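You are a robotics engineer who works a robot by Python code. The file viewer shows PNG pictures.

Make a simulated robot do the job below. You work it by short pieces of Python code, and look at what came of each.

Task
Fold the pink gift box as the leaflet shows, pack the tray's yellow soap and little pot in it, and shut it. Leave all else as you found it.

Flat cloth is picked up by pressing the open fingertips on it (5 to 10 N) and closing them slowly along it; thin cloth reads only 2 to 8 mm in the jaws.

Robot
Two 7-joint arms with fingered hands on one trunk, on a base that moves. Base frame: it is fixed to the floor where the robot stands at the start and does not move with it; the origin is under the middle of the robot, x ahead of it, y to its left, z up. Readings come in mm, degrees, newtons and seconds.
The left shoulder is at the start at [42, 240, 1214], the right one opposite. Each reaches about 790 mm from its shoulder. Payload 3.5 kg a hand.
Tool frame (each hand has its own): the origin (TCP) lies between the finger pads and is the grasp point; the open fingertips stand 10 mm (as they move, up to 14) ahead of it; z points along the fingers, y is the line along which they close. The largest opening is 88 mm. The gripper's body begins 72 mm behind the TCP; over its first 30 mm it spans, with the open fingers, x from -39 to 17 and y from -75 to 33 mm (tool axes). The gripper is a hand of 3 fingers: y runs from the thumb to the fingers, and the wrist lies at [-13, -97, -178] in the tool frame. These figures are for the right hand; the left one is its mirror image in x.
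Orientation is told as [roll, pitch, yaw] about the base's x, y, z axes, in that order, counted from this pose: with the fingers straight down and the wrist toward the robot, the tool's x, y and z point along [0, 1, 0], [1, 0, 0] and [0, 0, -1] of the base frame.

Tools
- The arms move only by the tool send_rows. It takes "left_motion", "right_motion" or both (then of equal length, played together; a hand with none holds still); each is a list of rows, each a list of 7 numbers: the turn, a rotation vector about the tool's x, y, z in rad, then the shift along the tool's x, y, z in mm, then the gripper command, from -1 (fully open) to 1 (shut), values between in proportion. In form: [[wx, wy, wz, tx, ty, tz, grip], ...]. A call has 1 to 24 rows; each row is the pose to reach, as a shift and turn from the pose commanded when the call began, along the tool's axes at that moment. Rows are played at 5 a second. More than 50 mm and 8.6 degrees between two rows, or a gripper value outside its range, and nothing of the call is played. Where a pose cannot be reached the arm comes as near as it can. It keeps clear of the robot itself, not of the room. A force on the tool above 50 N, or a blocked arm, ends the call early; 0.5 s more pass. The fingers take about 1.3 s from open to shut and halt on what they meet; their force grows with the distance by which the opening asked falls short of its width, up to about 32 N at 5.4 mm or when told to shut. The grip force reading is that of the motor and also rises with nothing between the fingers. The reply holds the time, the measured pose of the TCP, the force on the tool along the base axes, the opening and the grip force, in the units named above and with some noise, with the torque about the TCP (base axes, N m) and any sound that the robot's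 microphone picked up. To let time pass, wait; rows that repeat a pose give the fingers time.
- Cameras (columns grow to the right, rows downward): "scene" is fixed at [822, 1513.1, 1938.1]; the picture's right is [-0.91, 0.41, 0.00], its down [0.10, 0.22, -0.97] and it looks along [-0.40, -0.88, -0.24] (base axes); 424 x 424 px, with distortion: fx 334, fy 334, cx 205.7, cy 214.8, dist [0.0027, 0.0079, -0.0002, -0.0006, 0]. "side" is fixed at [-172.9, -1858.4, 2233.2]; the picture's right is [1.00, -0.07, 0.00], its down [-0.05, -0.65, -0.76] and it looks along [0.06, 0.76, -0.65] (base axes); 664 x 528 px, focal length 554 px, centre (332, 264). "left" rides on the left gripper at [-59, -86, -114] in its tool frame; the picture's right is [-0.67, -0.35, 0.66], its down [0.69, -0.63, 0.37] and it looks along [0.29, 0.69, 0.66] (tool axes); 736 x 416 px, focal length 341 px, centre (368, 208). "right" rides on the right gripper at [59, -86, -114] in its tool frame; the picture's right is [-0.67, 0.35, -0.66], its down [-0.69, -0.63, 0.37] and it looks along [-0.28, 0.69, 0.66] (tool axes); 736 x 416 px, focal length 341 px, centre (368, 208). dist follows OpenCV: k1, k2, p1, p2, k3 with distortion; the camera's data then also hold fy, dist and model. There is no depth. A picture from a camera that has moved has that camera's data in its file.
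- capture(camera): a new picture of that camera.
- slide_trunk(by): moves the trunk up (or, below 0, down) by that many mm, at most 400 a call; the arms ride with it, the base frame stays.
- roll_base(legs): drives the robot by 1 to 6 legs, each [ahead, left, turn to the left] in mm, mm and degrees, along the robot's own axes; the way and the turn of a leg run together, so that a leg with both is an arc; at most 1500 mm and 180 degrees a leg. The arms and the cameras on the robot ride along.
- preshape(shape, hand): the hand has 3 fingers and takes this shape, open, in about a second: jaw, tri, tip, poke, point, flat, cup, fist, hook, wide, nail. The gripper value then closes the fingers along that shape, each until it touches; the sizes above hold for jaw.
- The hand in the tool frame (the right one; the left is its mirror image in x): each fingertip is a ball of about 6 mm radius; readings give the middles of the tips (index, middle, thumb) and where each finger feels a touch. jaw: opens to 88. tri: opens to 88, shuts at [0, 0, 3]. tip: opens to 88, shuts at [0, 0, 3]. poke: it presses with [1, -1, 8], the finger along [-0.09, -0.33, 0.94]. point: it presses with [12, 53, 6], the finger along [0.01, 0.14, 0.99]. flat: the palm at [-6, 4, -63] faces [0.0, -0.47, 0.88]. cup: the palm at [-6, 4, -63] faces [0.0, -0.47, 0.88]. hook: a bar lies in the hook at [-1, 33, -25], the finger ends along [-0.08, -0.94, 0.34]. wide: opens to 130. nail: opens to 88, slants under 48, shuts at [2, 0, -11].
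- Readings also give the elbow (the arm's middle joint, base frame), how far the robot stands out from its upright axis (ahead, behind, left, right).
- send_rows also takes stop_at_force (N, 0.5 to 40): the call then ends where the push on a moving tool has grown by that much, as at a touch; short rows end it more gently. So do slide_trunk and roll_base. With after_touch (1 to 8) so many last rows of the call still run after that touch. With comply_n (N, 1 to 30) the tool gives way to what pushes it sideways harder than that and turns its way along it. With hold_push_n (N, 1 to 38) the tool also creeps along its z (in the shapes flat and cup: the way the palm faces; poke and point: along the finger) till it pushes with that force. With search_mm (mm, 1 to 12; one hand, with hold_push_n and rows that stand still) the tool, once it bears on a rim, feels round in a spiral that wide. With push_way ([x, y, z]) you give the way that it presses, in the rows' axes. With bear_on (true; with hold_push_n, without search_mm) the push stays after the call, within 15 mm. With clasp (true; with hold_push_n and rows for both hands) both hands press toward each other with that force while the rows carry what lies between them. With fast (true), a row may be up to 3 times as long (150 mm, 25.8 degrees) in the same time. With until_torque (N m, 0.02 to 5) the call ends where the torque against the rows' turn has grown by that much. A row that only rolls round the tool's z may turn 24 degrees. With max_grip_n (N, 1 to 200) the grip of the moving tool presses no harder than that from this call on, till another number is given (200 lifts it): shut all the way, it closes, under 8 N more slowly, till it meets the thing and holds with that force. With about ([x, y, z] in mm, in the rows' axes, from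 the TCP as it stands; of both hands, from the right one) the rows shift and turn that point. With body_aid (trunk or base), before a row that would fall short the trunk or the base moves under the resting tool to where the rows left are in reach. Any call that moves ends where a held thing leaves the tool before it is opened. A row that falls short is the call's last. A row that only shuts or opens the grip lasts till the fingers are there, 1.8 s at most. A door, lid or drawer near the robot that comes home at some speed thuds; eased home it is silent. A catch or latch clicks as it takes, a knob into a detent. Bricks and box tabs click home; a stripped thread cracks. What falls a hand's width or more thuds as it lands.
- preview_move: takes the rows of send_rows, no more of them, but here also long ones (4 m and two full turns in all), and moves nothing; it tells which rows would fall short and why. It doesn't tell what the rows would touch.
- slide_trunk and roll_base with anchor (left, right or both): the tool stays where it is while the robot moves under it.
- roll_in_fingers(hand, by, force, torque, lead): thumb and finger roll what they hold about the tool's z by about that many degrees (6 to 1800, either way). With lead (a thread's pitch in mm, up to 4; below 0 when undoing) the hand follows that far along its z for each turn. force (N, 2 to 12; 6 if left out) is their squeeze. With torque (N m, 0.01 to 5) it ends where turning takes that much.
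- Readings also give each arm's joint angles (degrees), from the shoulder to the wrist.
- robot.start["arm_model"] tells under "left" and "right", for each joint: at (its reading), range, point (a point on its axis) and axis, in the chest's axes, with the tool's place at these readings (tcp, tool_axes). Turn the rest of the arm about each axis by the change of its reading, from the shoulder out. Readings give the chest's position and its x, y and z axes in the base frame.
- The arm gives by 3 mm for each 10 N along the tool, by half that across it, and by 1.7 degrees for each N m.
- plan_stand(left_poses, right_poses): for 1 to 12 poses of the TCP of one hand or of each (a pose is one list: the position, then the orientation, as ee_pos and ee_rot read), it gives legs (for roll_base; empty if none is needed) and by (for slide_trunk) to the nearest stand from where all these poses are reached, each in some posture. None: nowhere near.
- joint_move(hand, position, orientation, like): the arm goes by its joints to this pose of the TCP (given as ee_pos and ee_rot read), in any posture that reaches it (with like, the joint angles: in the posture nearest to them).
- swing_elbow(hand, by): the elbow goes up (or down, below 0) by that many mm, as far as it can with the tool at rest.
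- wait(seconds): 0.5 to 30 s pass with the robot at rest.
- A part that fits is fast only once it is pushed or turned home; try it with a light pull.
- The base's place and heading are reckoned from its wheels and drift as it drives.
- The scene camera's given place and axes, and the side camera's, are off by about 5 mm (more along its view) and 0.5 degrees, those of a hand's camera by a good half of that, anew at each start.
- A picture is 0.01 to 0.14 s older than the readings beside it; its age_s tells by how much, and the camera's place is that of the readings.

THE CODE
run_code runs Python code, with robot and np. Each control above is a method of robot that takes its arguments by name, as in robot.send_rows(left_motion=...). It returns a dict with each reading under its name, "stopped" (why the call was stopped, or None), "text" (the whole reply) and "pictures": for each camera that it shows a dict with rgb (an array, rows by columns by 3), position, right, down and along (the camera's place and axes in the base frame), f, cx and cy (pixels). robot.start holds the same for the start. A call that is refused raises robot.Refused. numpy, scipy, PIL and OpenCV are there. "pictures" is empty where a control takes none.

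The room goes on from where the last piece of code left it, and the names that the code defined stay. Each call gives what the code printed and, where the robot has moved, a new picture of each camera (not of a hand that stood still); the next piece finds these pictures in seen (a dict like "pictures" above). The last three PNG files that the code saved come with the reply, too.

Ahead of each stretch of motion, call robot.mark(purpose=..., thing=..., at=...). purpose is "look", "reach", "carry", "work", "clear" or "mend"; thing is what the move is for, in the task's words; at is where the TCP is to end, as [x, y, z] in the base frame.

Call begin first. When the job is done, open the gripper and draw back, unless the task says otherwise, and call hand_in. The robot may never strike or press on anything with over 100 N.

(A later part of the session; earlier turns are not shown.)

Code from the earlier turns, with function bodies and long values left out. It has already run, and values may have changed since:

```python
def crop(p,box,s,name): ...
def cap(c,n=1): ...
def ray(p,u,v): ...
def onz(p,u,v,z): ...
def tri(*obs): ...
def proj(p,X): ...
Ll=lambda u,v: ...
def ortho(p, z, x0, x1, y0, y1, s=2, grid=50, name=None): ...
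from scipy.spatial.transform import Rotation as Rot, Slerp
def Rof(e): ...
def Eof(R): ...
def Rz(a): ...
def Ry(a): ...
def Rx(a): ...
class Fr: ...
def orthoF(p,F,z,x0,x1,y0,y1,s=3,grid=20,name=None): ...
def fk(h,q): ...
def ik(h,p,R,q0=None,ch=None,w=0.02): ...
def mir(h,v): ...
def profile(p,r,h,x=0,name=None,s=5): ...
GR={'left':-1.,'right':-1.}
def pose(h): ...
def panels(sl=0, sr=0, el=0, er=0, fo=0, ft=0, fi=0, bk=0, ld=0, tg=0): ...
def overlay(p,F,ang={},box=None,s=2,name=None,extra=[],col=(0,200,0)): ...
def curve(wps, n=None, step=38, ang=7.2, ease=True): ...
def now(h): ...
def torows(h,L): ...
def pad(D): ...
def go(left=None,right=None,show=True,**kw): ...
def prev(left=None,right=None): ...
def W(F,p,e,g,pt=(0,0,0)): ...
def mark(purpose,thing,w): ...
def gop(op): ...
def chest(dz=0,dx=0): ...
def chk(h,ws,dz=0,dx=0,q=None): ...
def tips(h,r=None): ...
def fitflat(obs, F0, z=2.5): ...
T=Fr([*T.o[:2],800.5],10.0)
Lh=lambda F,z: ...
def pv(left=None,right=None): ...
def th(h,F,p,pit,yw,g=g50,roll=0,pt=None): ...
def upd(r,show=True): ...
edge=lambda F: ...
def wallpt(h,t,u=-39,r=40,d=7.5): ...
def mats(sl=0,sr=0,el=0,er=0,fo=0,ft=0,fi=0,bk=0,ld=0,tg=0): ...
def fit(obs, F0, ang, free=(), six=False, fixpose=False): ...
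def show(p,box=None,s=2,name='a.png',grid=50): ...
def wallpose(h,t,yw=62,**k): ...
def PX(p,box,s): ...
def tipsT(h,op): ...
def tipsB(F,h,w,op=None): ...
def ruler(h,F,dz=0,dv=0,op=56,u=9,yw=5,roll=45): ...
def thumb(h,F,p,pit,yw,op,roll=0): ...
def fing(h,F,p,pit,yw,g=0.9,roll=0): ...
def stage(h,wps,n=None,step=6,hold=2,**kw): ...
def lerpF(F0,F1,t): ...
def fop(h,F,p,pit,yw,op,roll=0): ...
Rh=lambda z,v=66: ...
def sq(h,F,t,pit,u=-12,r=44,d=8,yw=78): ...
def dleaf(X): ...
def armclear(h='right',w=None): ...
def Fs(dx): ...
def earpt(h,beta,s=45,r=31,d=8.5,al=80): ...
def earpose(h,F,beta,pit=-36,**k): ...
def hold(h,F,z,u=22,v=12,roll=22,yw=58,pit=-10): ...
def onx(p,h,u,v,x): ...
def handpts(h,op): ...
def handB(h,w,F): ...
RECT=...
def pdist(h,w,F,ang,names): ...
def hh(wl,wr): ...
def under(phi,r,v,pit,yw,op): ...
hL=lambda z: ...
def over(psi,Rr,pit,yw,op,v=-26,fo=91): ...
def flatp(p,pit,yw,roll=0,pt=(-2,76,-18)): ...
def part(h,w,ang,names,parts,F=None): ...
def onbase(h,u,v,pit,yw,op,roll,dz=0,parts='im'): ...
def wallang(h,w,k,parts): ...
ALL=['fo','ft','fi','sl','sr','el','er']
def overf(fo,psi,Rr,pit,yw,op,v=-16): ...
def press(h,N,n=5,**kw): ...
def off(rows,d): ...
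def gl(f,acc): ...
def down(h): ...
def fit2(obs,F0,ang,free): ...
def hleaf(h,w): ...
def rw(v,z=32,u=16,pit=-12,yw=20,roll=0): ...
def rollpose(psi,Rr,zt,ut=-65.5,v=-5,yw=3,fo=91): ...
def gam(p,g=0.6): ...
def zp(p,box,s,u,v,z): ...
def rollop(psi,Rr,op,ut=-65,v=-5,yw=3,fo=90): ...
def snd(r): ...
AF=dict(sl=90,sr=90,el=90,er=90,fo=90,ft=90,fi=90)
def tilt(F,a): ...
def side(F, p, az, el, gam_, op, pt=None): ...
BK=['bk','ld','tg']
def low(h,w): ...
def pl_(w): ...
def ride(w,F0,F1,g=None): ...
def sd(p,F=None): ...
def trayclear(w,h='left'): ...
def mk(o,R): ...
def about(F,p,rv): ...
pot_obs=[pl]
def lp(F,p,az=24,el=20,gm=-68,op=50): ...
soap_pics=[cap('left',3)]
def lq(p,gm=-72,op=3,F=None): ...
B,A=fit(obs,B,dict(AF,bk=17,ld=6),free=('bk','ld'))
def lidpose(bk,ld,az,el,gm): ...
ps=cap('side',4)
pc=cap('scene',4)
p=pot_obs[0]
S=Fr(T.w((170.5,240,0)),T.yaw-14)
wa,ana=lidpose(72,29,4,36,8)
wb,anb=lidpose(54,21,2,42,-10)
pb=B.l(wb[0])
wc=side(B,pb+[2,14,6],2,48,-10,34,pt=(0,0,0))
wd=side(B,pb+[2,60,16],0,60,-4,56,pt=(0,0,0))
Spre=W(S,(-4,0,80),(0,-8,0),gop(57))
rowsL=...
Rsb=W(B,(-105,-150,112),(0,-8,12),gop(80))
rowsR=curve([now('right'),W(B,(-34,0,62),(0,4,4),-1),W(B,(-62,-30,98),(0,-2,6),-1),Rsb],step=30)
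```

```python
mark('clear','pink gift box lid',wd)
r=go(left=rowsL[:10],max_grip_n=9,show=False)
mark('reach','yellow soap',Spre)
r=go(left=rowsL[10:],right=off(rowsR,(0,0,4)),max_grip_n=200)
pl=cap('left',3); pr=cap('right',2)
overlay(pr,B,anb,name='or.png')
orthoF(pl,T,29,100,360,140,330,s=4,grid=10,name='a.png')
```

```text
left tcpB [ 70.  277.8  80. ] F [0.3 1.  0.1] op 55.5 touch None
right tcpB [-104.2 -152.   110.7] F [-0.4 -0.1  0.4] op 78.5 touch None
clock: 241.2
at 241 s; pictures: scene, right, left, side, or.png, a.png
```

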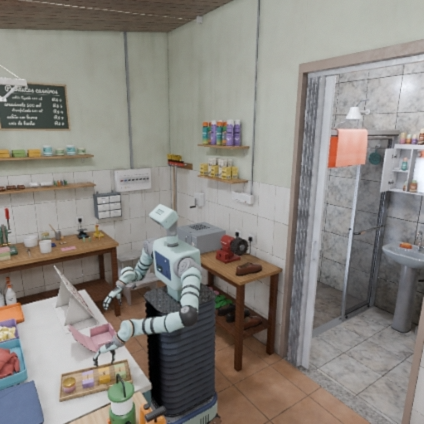

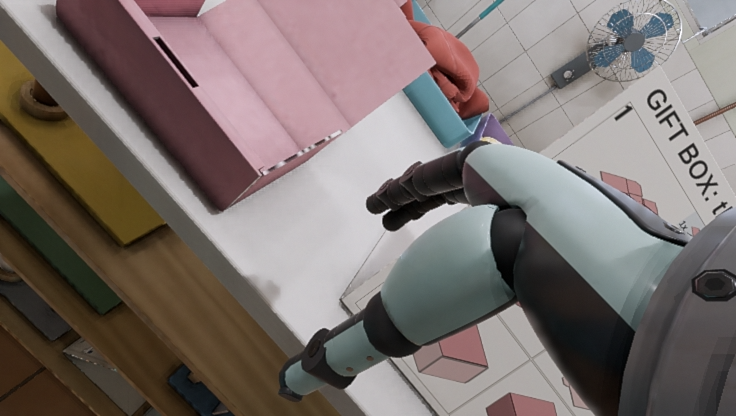

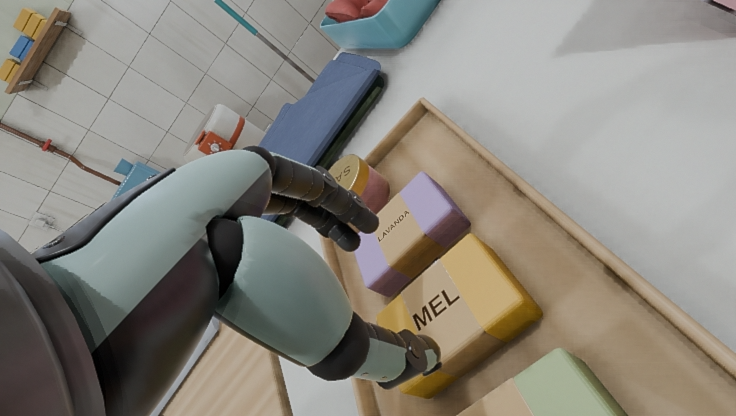

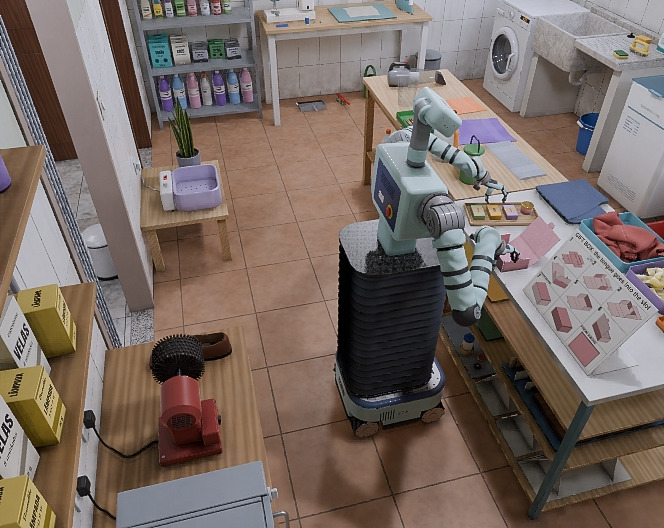

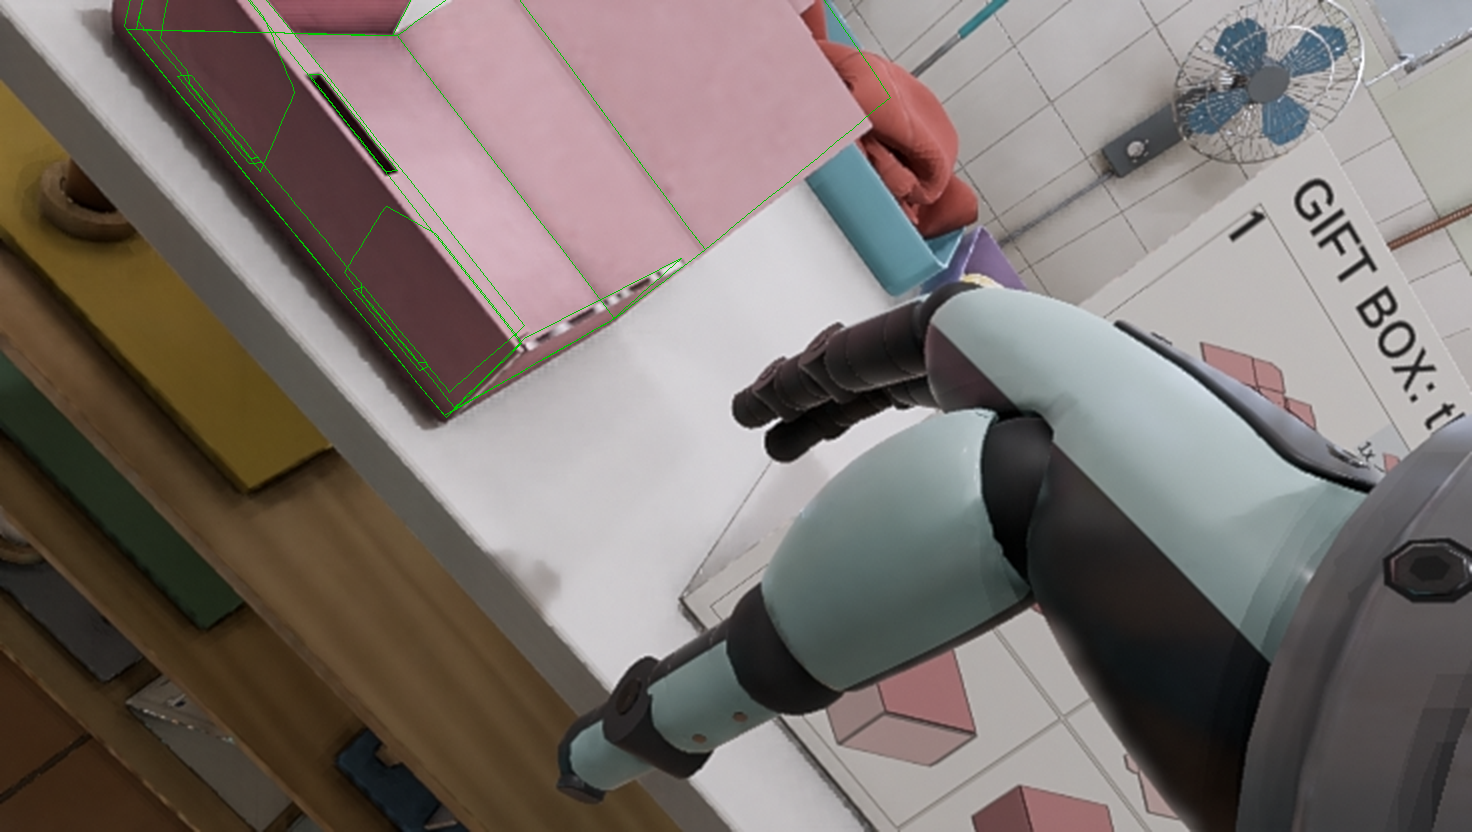

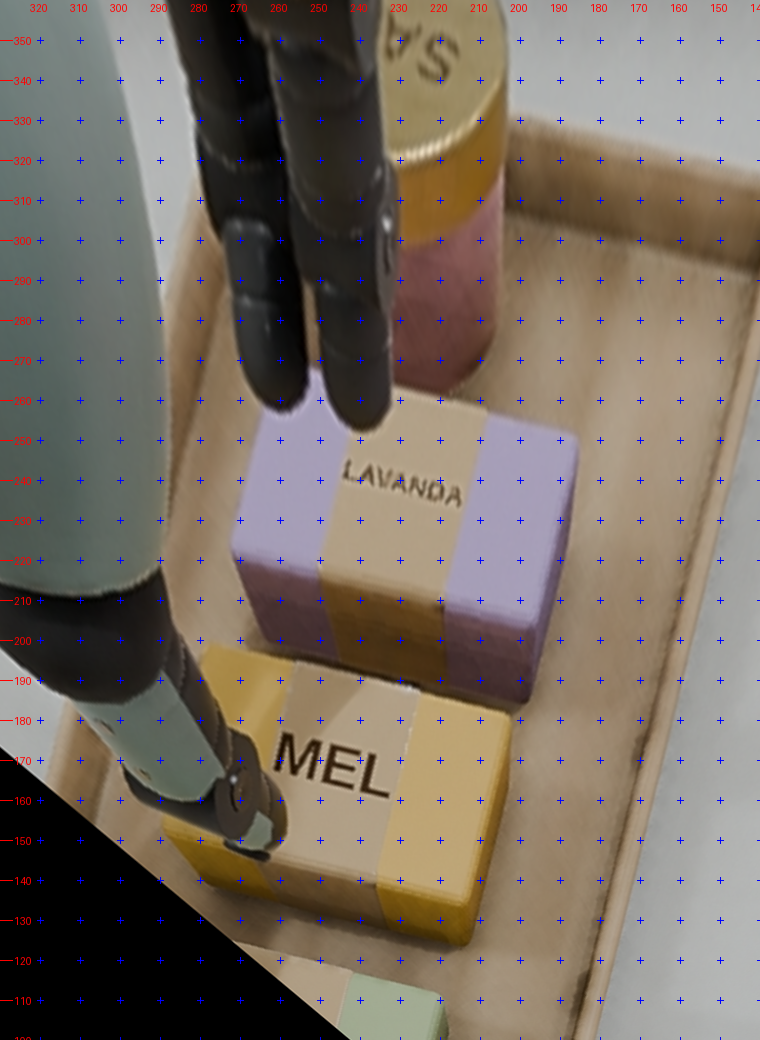

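```python
cs=np.array([T.l(onz(pl,*proj(pl,T.w((x,y,29)))[0],800.5+26.5)) for x,y in [(183,202),(199,278),(153,290),(136,213)]]); print(cs.round(1),cs.mean(0))
S=Fr(T.w((cs.mean(0)[0],cs.mean(0)[1]-1.5,0)),T.yaw-12.3)
Sg=W(S,(-1.2,-1,21),(0,-7,0),gop(55))
P_,r_,n_=handB('left',Sg,S); d=np.hypot(np.maximum(43.8-P_[:,0],0),np.maximum(P_[:,2]-26.5,0))-r_; print('purple',d.min().round(1),tipsB(S,'left',Sg).round(1))
A0=dict(AF,bk=53,ld=11)
Sp=Fr(B.w((8,-34,-1.2)),B.yaw)
Pl=ride(Sg,S,Sp,1.0); Po=(Pl[0],Pl[1],gop(62))
print(pdist('left',Po,B,A0,ALL+BK),hh(Po,now('right')),pv(left=[Sg,Pl]))
pot_obs.append(pl)
```

```text
[[185.2 201.9  26.5]
 [201.5 279.2  26.5]
 [154.7 291.4  26.5]
 [137.4 213.1  26.5]] [169.7 246.4  26.5]
purple 0.9 [[ 31.8  -5.7  22.3]
 [ 33.1   8.1  21.4]
 [-34.3  -1.5  14.7]]
(7.7, 'fi', 't1.0', [-141.0, -35.0]) (28.8, 'c1.0', 'i1.4') 2 rows: every row is in reach
at 241 s; pictures: scene, side
```

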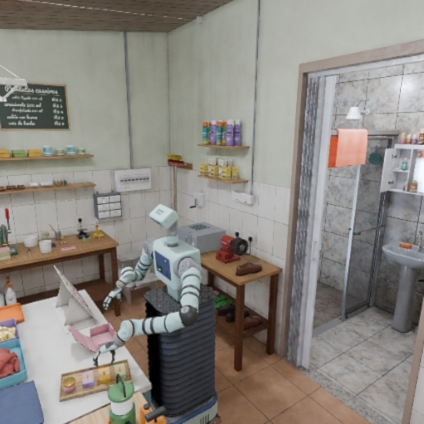

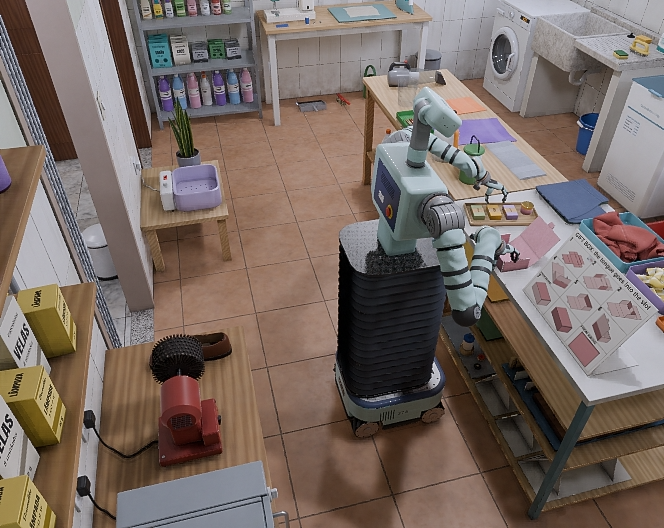

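```python
g0=GR['left']; Sg=(Sg[0],Sg[1],g0)
rows=curve([now('left'),(Sg[0]+[0,0,26],Sg[1],g0),Sg],step=16)
mark('reach','yellow soap',Sg)
r=go(left=rows+[(Sg[0],Sg[1],gop(36))],max_grip_n=14)
print(S.l(tips('left')).round(1),r['left_grip_force'])
pl=cap('left',2); crop(pl,(300,130,620,416),3,'a.png')
```

```text
left tcpB [ 71.6 284.1  20.6] F [0.8 0.1 0.4] op 44.7 touch [[-5.2, 24.9, 4.0], [10.2, 25.2, 2.7], [0.0, -25.2, 3.5]]
right tcpB [-104.4 -152.   110.4] F [ 0.6 -0.2  0.1] op 78.5 touch None
clock: 243.6
[[ 26.6  -4.5  20.3]
 [ 26.7   9.2  21.4]
 [-30.8   0.4  14. ]] 13.6
at 244 s; pictures: scene, left, side, a.png
```

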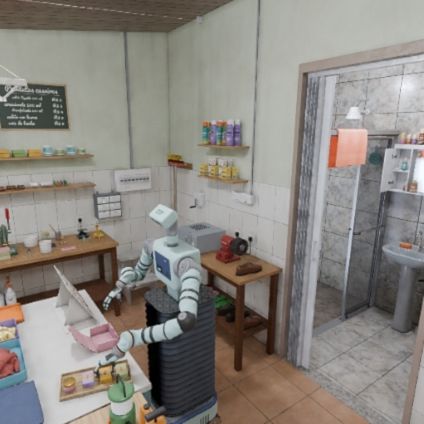

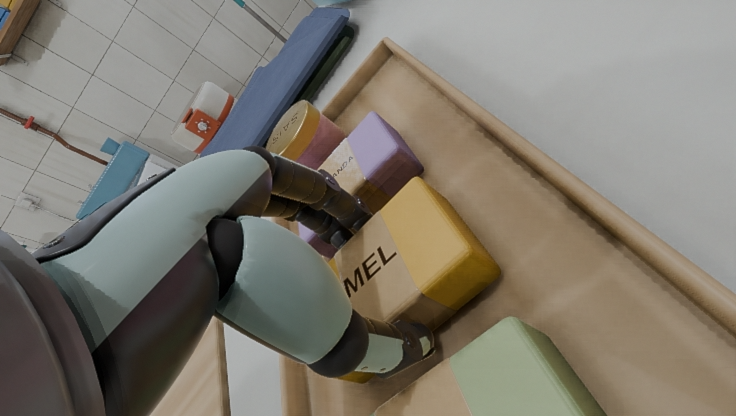

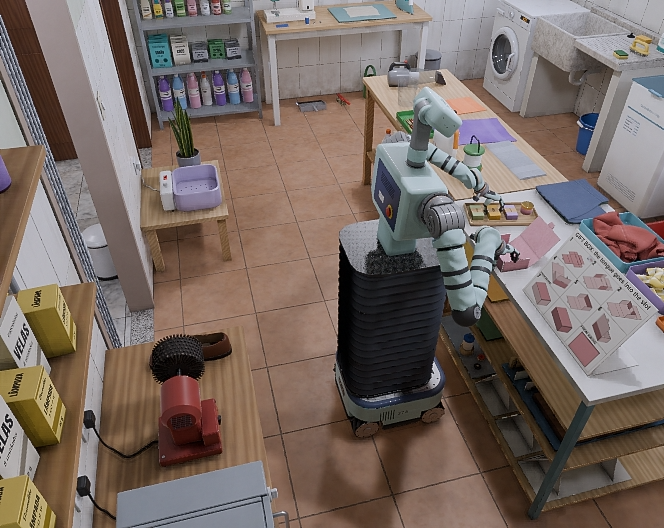

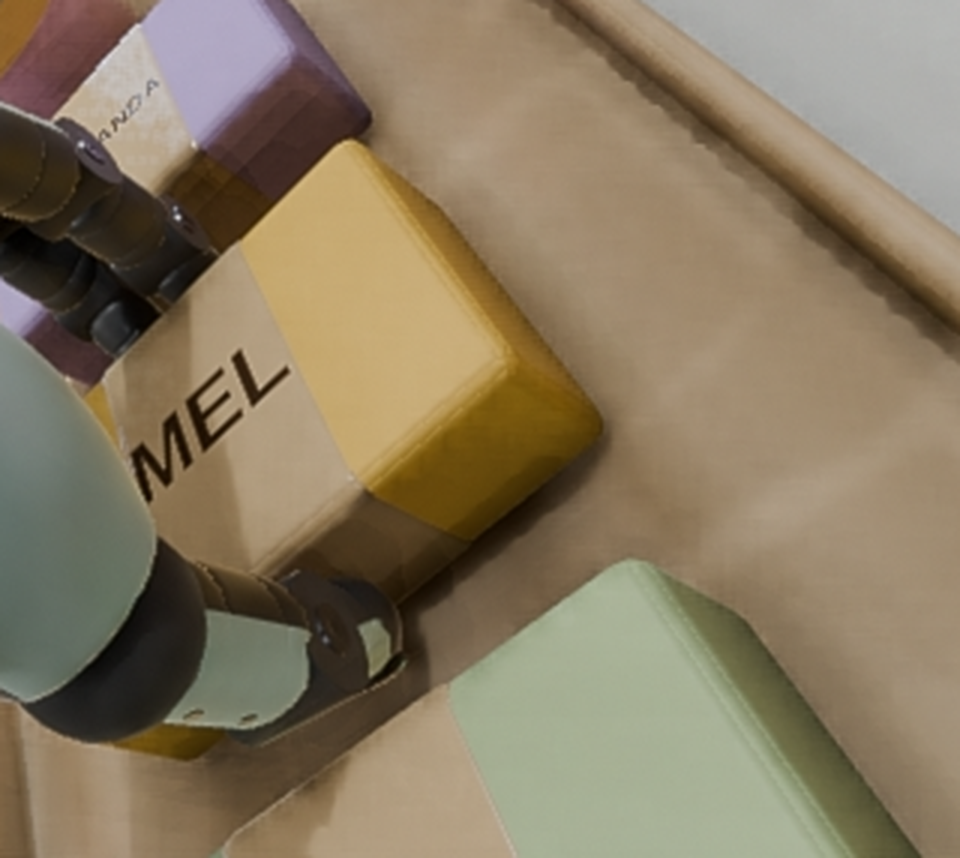

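```python
pot_obs.append(pl)
Sg=now('left'); S=Fr(S.w((-2,0,0)),S.yaw); Sp=Fr(B.w((8,-32,-1.2)),B.yaw); Pl=ride(Sg,S,Sp)
def up(w,z): return (w[0]+[0,0,z],w[1],w[2])
mid=lambda a,b,t,z:((1-t)*a[0]+t*b[0]+[0,0,z],Slerp([0,1],Rot.from_matrix([a[1],b[1]]))(t).as_matrix(),a[2])
rows=curve([Sg,up(Sg,36),mid(Sg,Pl,0.2,74),mid(Sg,Pl,0.8,80),up(Pl,62)],step=32)
print(len(rows),pv(left=rows),min(hh(w,now('right'))[0] for w in rows))
mark('carry','yellow soap',Pl)
r=go(left=rows)
pl=cap('left',2); pr=cap('right',2)
def boxpoly(F,a,b,z0,z1,G=None):
    G=G or B; return [G.l(F.w([(-a,-b,z),(a,-b,z),(a,b,z),(-a,b,z)])) for z in (z0,z1)]
Sn=Fr(Sp.o+[0,0,62],Sp.yaw)
overlay(pl,B,A0,name='ol.png',extra=boxpoly(Sn,23.5,39,3.5,26.5)); overlay(pr,B,A0,name='or.png',extra=boxpoly(Sn,23.5,39,3.5,26.5))
```

```text
13 13 rows: every row is in reach 20.0
left tcpB [  9.8 -32.3  81.4] F [ 0.   0.3 -1.7] op 42.4 touch [[-5.2, 24.6, 3.0], [9.9, 25.0, 2.5], [1.1, -25.4, 2.3]]
right tcpB [-104.1 -153.8  110.4] F [ 0.7 -0.3  0.1] op 78.5 touch None
clock: 247.3
at 247 s; pictures: scene, left, side, ol.png, or.png
```

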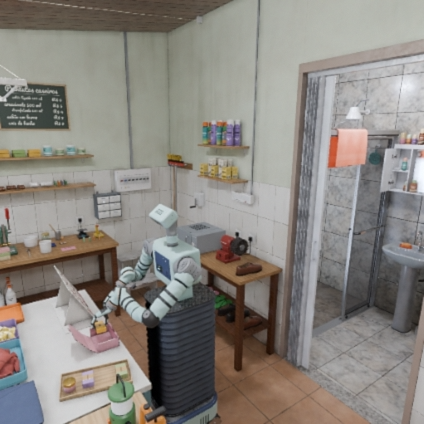

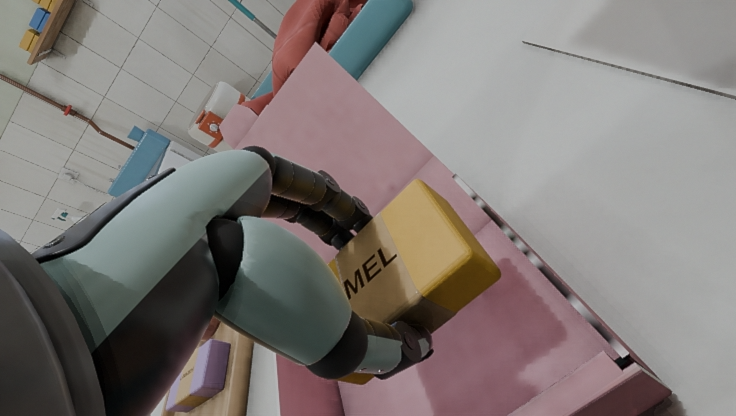

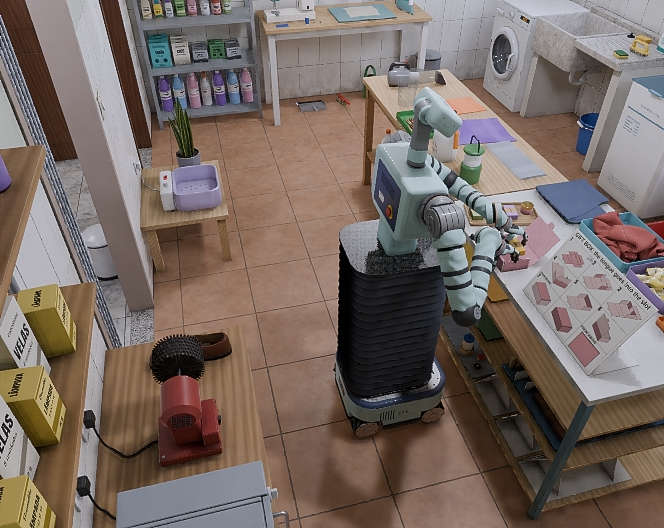

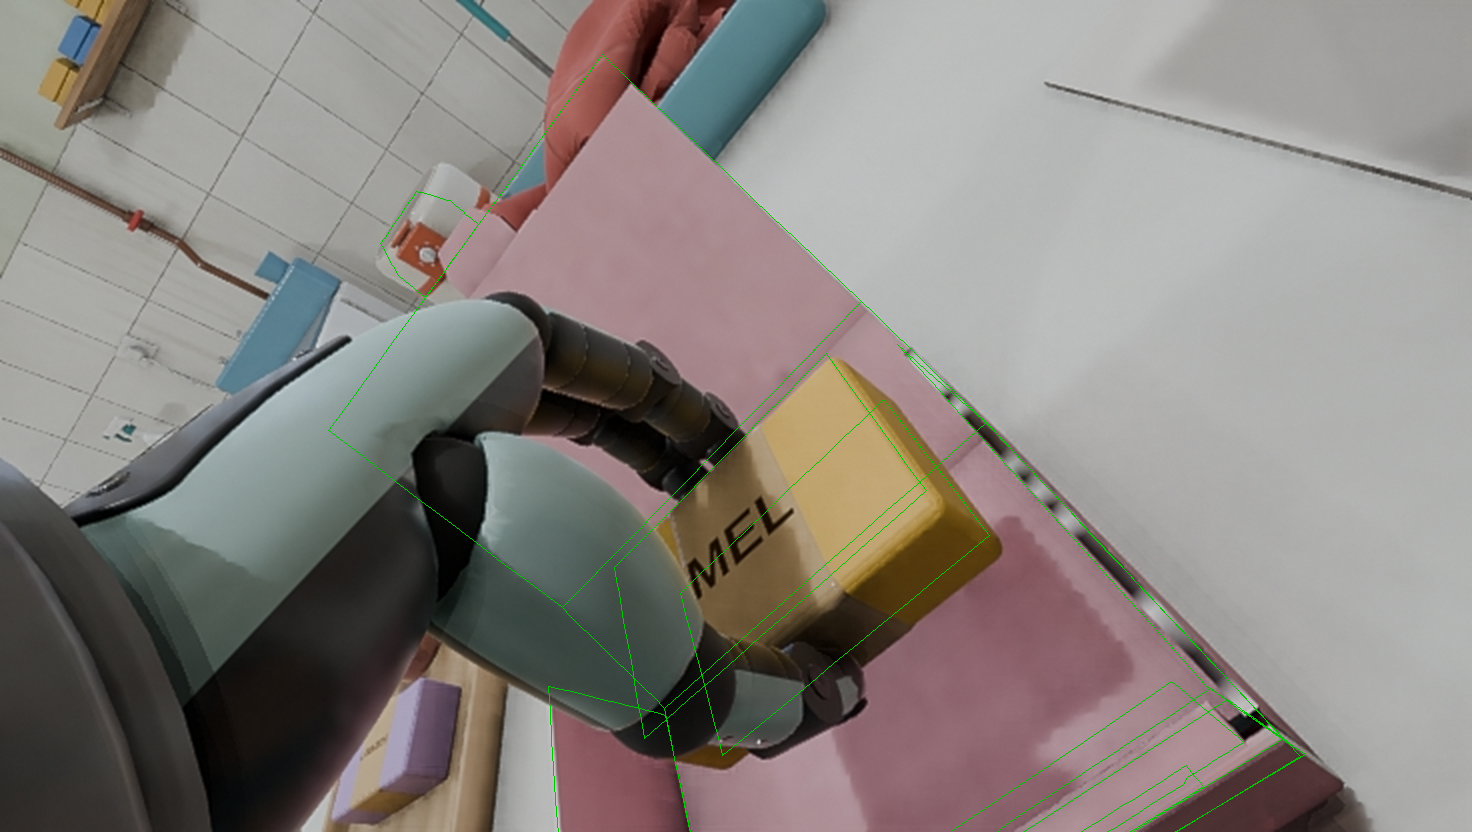

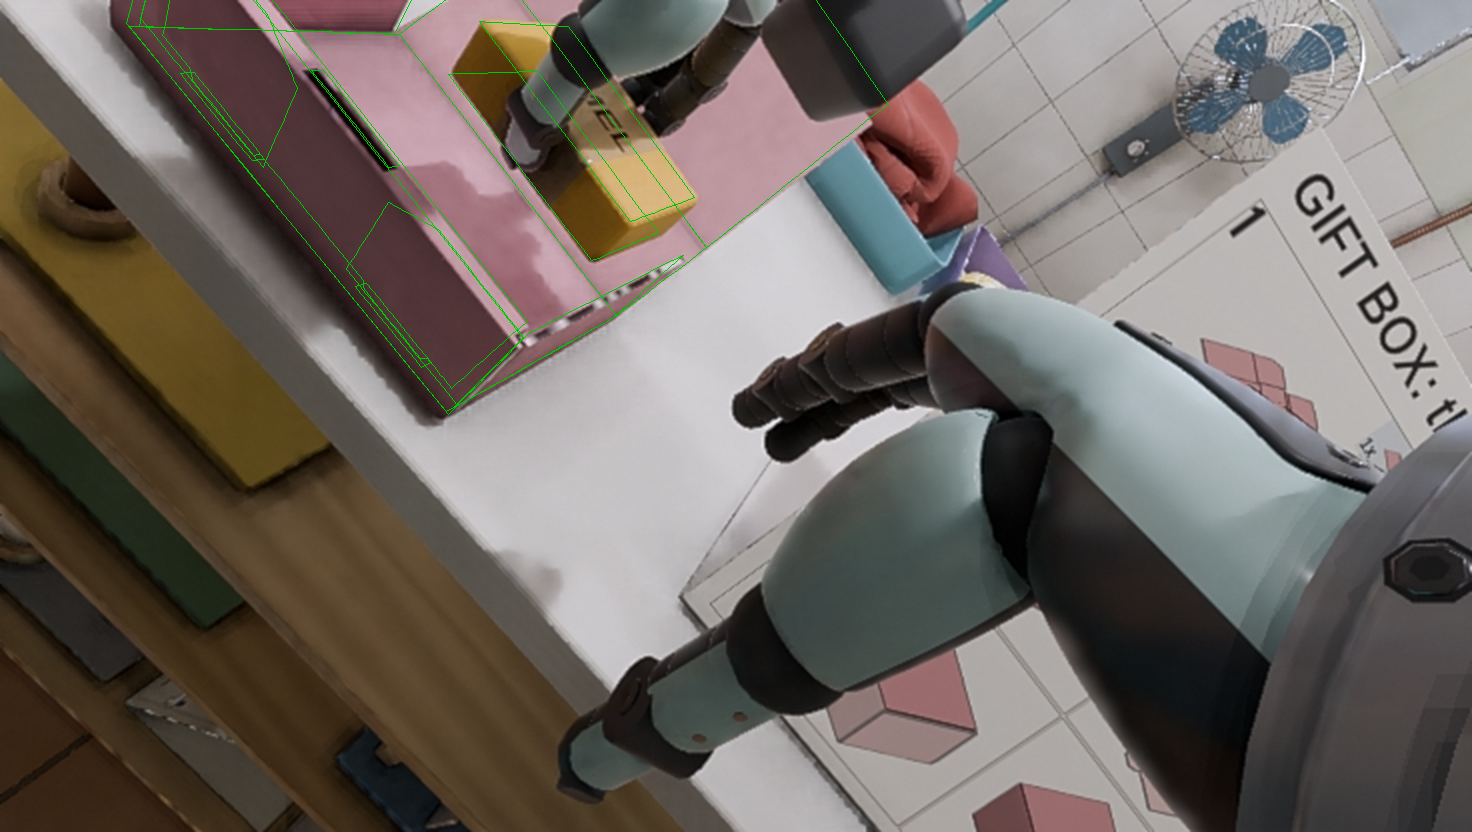

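```python
import inspect
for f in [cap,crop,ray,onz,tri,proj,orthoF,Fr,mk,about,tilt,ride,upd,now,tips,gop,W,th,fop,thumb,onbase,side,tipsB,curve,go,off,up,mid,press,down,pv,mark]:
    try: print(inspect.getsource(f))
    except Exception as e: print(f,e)
print(Pl)
print(now('left'),now('right'))
```

```text
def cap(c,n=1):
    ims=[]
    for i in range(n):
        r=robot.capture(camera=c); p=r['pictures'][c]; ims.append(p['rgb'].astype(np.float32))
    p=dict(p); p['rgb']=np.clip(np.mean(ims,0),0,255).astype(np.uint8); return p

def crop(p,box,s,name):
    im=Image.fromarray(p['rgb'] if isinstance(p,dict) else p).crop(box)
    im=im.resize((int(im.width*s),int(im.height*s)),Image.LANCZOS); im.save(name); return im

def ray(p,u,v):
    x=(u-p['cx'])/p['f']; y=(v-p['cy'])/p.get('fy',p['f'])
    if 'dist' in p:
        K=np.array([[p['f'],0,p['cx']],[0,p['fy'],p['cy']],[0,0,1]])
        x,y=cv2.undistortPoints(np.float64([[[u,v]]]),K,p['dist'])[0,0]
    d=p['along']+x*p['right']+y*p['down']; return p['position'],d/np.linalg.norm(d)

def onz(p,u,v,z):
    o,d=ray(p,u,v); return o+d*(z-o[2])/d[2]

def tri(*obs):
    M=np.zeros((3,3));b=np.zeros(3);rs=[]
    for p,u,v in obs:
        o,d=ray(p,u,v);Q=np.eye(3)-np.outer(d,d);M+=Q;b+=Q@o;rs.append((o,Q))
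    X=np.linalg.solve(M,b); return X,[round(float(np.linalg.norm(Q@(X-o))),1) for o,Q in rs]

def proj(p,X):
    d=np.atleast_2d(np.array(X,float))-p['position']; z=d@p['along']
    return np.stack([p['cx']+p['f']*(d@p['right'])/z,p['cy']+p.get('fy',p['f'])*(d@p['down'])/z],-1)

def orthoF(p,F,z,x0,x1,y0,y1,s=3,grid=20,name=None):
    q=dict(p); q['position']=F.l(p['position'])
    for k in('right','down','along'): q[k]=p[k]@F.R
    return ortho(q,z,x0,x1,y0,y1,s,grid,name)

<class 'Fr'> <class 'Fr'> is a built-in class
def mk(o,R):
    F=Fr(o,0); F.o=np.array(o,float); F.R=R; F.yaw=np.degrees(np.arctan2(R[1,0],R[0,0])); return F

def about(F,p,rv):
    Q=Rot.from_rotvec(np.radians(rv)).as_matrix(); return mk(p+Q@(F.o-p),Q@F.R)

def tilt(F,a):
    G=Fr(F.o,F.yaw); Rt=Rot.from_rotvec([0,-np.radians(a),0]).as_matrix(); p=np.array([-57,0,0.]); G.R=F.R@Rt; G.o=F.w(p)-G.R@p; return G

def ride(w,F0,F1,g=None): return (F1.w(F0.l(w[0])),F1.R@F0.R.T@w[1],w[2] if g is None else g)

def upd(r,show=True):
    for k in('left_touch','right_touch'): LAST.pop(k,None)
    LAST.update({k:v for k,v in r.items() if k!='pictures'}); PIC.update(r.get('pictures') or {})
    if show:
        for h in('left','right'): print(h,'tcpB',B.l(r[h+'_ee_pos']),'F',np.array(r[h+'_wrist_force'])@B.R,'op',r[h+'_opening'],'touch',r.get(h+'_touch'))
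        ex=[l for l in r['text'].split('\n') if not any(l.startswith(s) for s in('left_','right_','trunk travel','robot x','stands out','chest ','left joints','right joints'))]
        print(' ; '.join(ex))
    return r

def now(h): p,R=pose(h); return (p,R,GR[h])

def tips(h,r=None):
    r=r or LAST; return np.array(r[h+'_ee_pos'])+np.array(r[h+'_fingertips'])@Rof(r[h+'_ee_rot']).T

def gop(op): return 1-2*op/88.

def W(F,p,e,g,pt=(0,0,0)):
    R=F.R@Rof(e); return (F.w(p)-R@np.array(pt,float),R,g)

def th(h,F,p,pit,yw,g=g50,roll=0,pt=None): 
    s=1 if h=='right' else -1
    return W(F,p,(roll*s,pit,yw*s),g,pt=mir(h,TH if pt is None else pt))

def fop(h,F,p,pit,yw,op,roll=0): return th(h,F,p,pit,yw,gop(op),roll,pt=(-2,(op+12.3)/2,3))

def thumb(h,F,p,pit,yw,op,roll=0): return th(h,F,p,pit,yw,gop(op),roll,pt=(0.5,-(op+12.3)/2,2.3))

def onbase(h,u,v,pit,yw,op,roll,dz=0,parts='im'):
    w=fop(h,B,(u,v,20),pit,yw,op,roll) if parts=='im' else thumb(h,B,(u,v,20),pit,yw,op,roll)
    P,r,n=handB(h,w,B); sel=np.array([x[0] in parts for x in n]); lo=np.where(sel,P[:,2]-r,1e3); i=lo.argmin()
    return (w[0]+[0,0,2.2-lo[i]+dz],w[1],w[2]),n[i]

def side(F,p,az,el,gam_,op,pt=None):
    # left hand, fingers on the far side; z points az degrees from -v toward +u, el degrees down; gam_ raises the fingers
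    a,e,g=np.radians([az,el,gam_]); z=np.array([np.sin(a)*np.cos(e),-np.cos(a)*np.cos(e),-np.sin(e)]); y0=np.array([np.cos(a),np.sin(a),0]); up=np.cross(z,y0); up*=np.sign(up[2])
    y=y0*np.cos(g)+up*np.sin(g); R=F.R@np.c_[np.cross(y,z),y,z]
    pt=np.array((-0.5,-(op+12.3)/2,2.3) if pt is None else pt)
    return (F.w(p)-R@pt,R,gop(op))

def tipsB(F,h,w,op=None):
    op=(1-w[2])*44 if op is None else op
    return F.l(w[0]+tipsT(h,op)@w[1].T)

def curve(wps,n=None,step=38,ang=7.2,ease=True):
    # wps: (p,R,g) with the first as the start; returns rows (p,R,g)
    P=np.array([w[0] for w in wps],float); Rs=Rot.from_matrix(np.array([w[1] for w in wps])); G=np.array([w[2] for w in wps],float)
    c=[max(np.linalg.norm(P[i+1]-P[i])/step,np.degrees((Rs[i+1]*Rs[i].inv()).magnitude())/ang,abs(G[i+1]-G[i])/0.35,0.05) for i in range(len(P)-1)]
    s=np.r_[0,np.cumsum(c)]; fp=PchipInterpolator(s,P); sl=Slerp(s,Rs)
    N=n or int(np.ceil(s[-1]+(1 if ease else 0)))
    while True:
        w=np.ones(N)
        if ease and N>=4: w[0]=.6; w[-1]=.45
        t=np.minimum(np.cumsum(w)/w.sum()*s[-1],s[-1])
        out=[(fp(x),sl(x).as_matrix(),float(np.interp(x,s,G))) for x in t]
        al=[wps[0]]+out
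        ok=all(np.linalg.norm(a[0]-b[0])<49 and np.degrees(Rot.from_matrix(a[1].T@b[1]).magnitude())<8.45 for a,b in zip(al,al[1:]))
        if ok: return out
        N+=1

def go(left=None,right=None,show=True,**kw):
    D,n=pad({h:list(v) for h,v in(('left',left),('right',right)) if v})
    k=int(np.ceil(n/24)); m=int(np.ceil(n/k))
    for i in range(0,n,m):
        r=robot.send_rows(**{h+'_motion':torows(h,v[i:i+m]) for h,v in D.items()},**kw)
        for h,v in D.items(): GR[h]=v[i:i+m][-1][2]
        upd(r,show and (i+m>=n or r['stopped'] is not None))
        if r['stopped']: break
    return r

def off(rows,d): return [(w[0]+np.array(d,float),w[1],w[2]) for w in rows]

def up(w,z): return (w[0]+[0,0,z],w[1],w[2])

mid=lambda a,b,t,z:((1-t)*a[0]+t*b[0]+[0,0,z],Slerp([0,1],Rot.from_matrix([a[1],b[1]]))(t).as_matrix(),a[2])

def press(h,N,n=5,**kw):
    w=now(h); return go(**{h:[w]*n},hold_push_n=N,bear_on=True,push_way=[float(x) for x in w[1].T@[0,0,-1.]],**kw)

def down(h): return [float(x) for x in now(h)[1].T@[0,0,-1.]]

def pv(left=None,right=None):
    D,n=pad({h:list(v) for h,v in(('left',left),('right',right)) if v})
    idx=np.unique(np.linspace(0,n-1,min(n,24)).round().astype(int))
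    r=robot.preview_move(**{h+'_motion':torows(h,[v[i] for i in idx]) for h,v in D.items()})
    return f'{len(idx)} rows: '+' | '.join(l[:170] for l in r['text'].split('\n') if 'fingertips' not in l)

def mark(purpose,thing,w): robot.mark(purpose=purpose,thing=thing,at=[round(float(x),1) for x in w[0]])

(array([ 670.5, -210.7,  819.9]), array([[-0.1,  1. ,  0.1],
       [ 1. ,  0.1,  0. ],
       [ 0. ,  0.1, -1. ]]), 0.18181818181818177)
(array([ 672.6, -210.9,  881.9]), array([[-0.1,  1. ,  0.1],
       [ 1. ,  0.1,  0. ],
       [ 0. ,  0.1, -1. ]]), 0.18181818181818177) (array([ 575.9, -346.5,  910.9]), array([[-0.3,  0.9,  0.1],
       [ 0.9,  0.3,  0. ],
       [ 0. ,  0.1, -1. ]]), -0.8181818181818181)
at 247 s; pictures: none, as the robot has not moved
```

```python
np.set_printoptions(precision=1,suppress=True)
pl_=cap('left',2); pr_=cap('right',2); ps_=cap('side',3)
overlay(gam(pl_,0.8),B,A0,s=1.6,name='a.png'); overlay(gam(pr_,0.8),B,A0,s=1.6,name='b.png'); crop(ps_,(300,60,600,300),4,'c.png')
print(B.l(Pl[0]),Eof(Pl[1]))
```

```text
[  7.7 -31.8  19.4] [ 0.1 -6.8  7.8]
at 247 s; pictures: a.png, b.png, c.png
```

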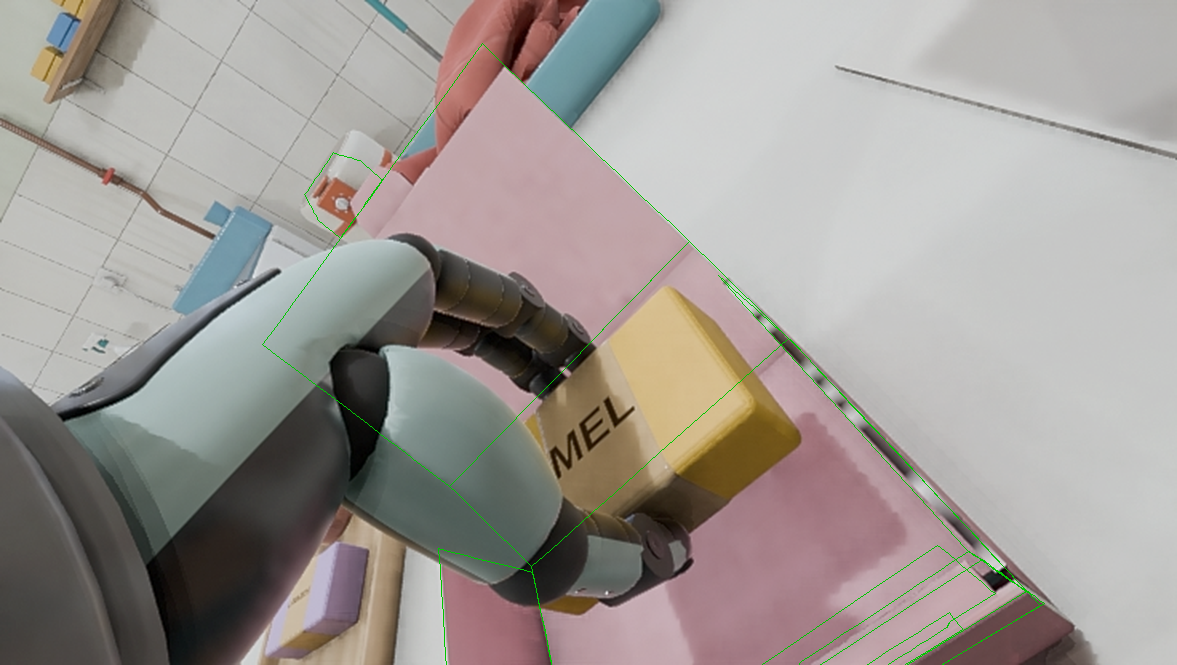

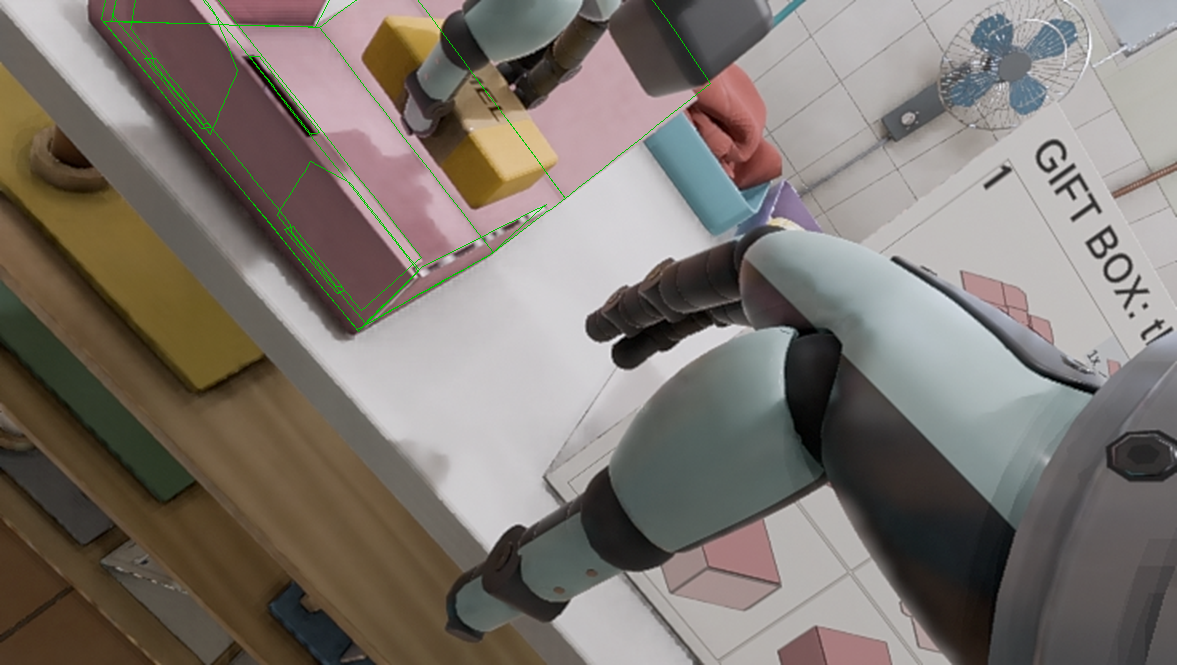

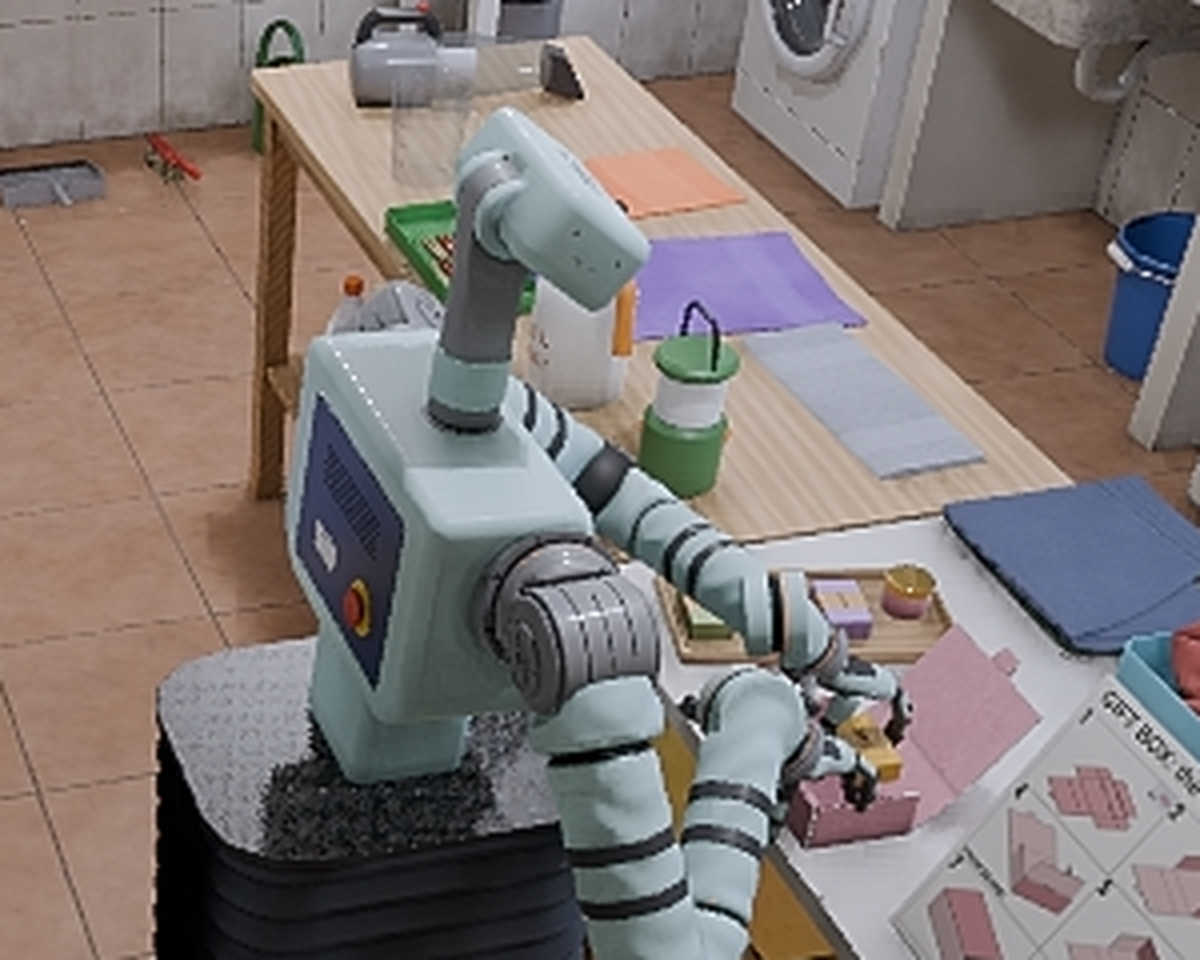

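```python
names=['sl','sr','fo','fi','ft','bk','ld']
print(RECT.keys())
for op in(44,58):
    w=(Pl[0],Pl[1],gop(op)); print(op,pdist('left',w,B,A0,[k for k in names if k in RECT]),hh(w,now('right')))
mark('carry','yellow soap',Pl)
r=go(left=curve([now('left'),up(Pl,7)],step=25),show=False)
r=go(left=[up(Pl,4),up(Pl,1),up(Pl,-1.5),up(Pl,-4)],stop_at_force=2.0)
```

```text
dict_keys(['fo', 'ft', 'fi', 'sl', 'sr', 'el', 'er', 'base', 'bk', 'ld', 'tg'])
44 (11.5, 'fi', 't2.2', [-116.0, -33.0]) (31.9, 'c1.0', 'i1.4')
58 (9.8, 'fi', 't2.0', [-118.0, -32.0]) (31.9, 'c1.0', 'i1.4')
left tcpB [  7.1 -31.1  19.3] F [0.  0.8 0.5] op 42.4 touch [[-5.1, 23.9, 3.8], [9.8, 23.8, 2.5], [-0.4, -26.3, 3.1]]
right tcpB [-104.  -153.7  110.4] F [ 0.5 -0.3  0. ] op 78.5 touch None
clock: 249.7 ; stopped in row 4 (left hand): the force on the tool changed by as much as was asked; the commanded pose now lies on the row's line, as far along as the tool got
at 250 s; pictures: scene, left, side
```

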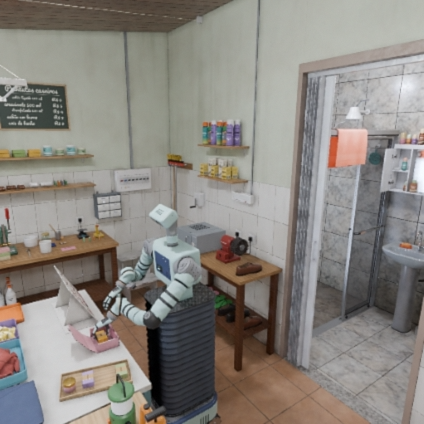

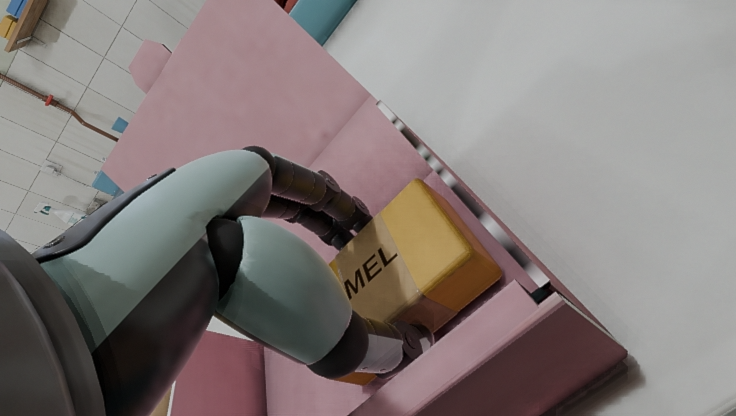

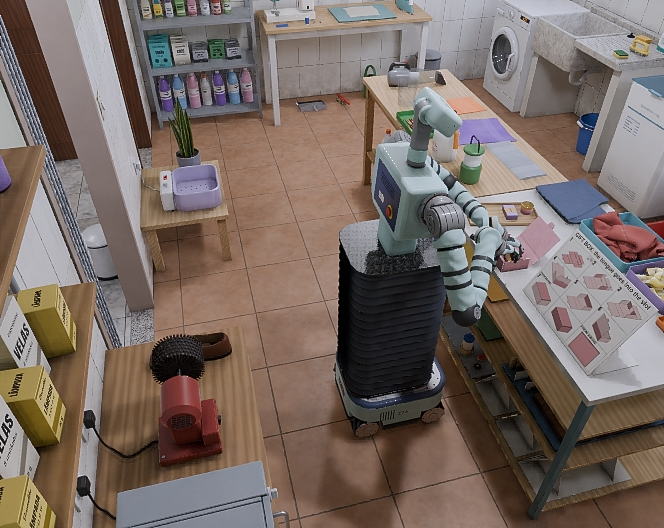

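```python
print(len(pot_obs))
for i,p in enumerate(pot_obs):
    pp=p if isinstance(p,dict) else p[0]
    print(i,type(p),T.l(pp['position']),proj(pp,T.w((322,220,41))))
ps_=cap('side',4); pc_=cap('scene',4)
a=orthoF(ps_,T,41,240,400,140,300,5,20,'a.png')
b=orthoF(pc_,T,41,240,400,140,300,5,20,'b.png')
```

```text
3
0 <class 'dict'> [132.   48.3 108.5] [[ 88.  151.8]]
1 <class 'dict'> [ 52.2 208.5 180.9] [[346.7 171.4]]
2 <class 'dict'> [ 58.6 208.5 125. ] [[296.5 123.1]]
at 250 s; pictures: a.png, b.png
```

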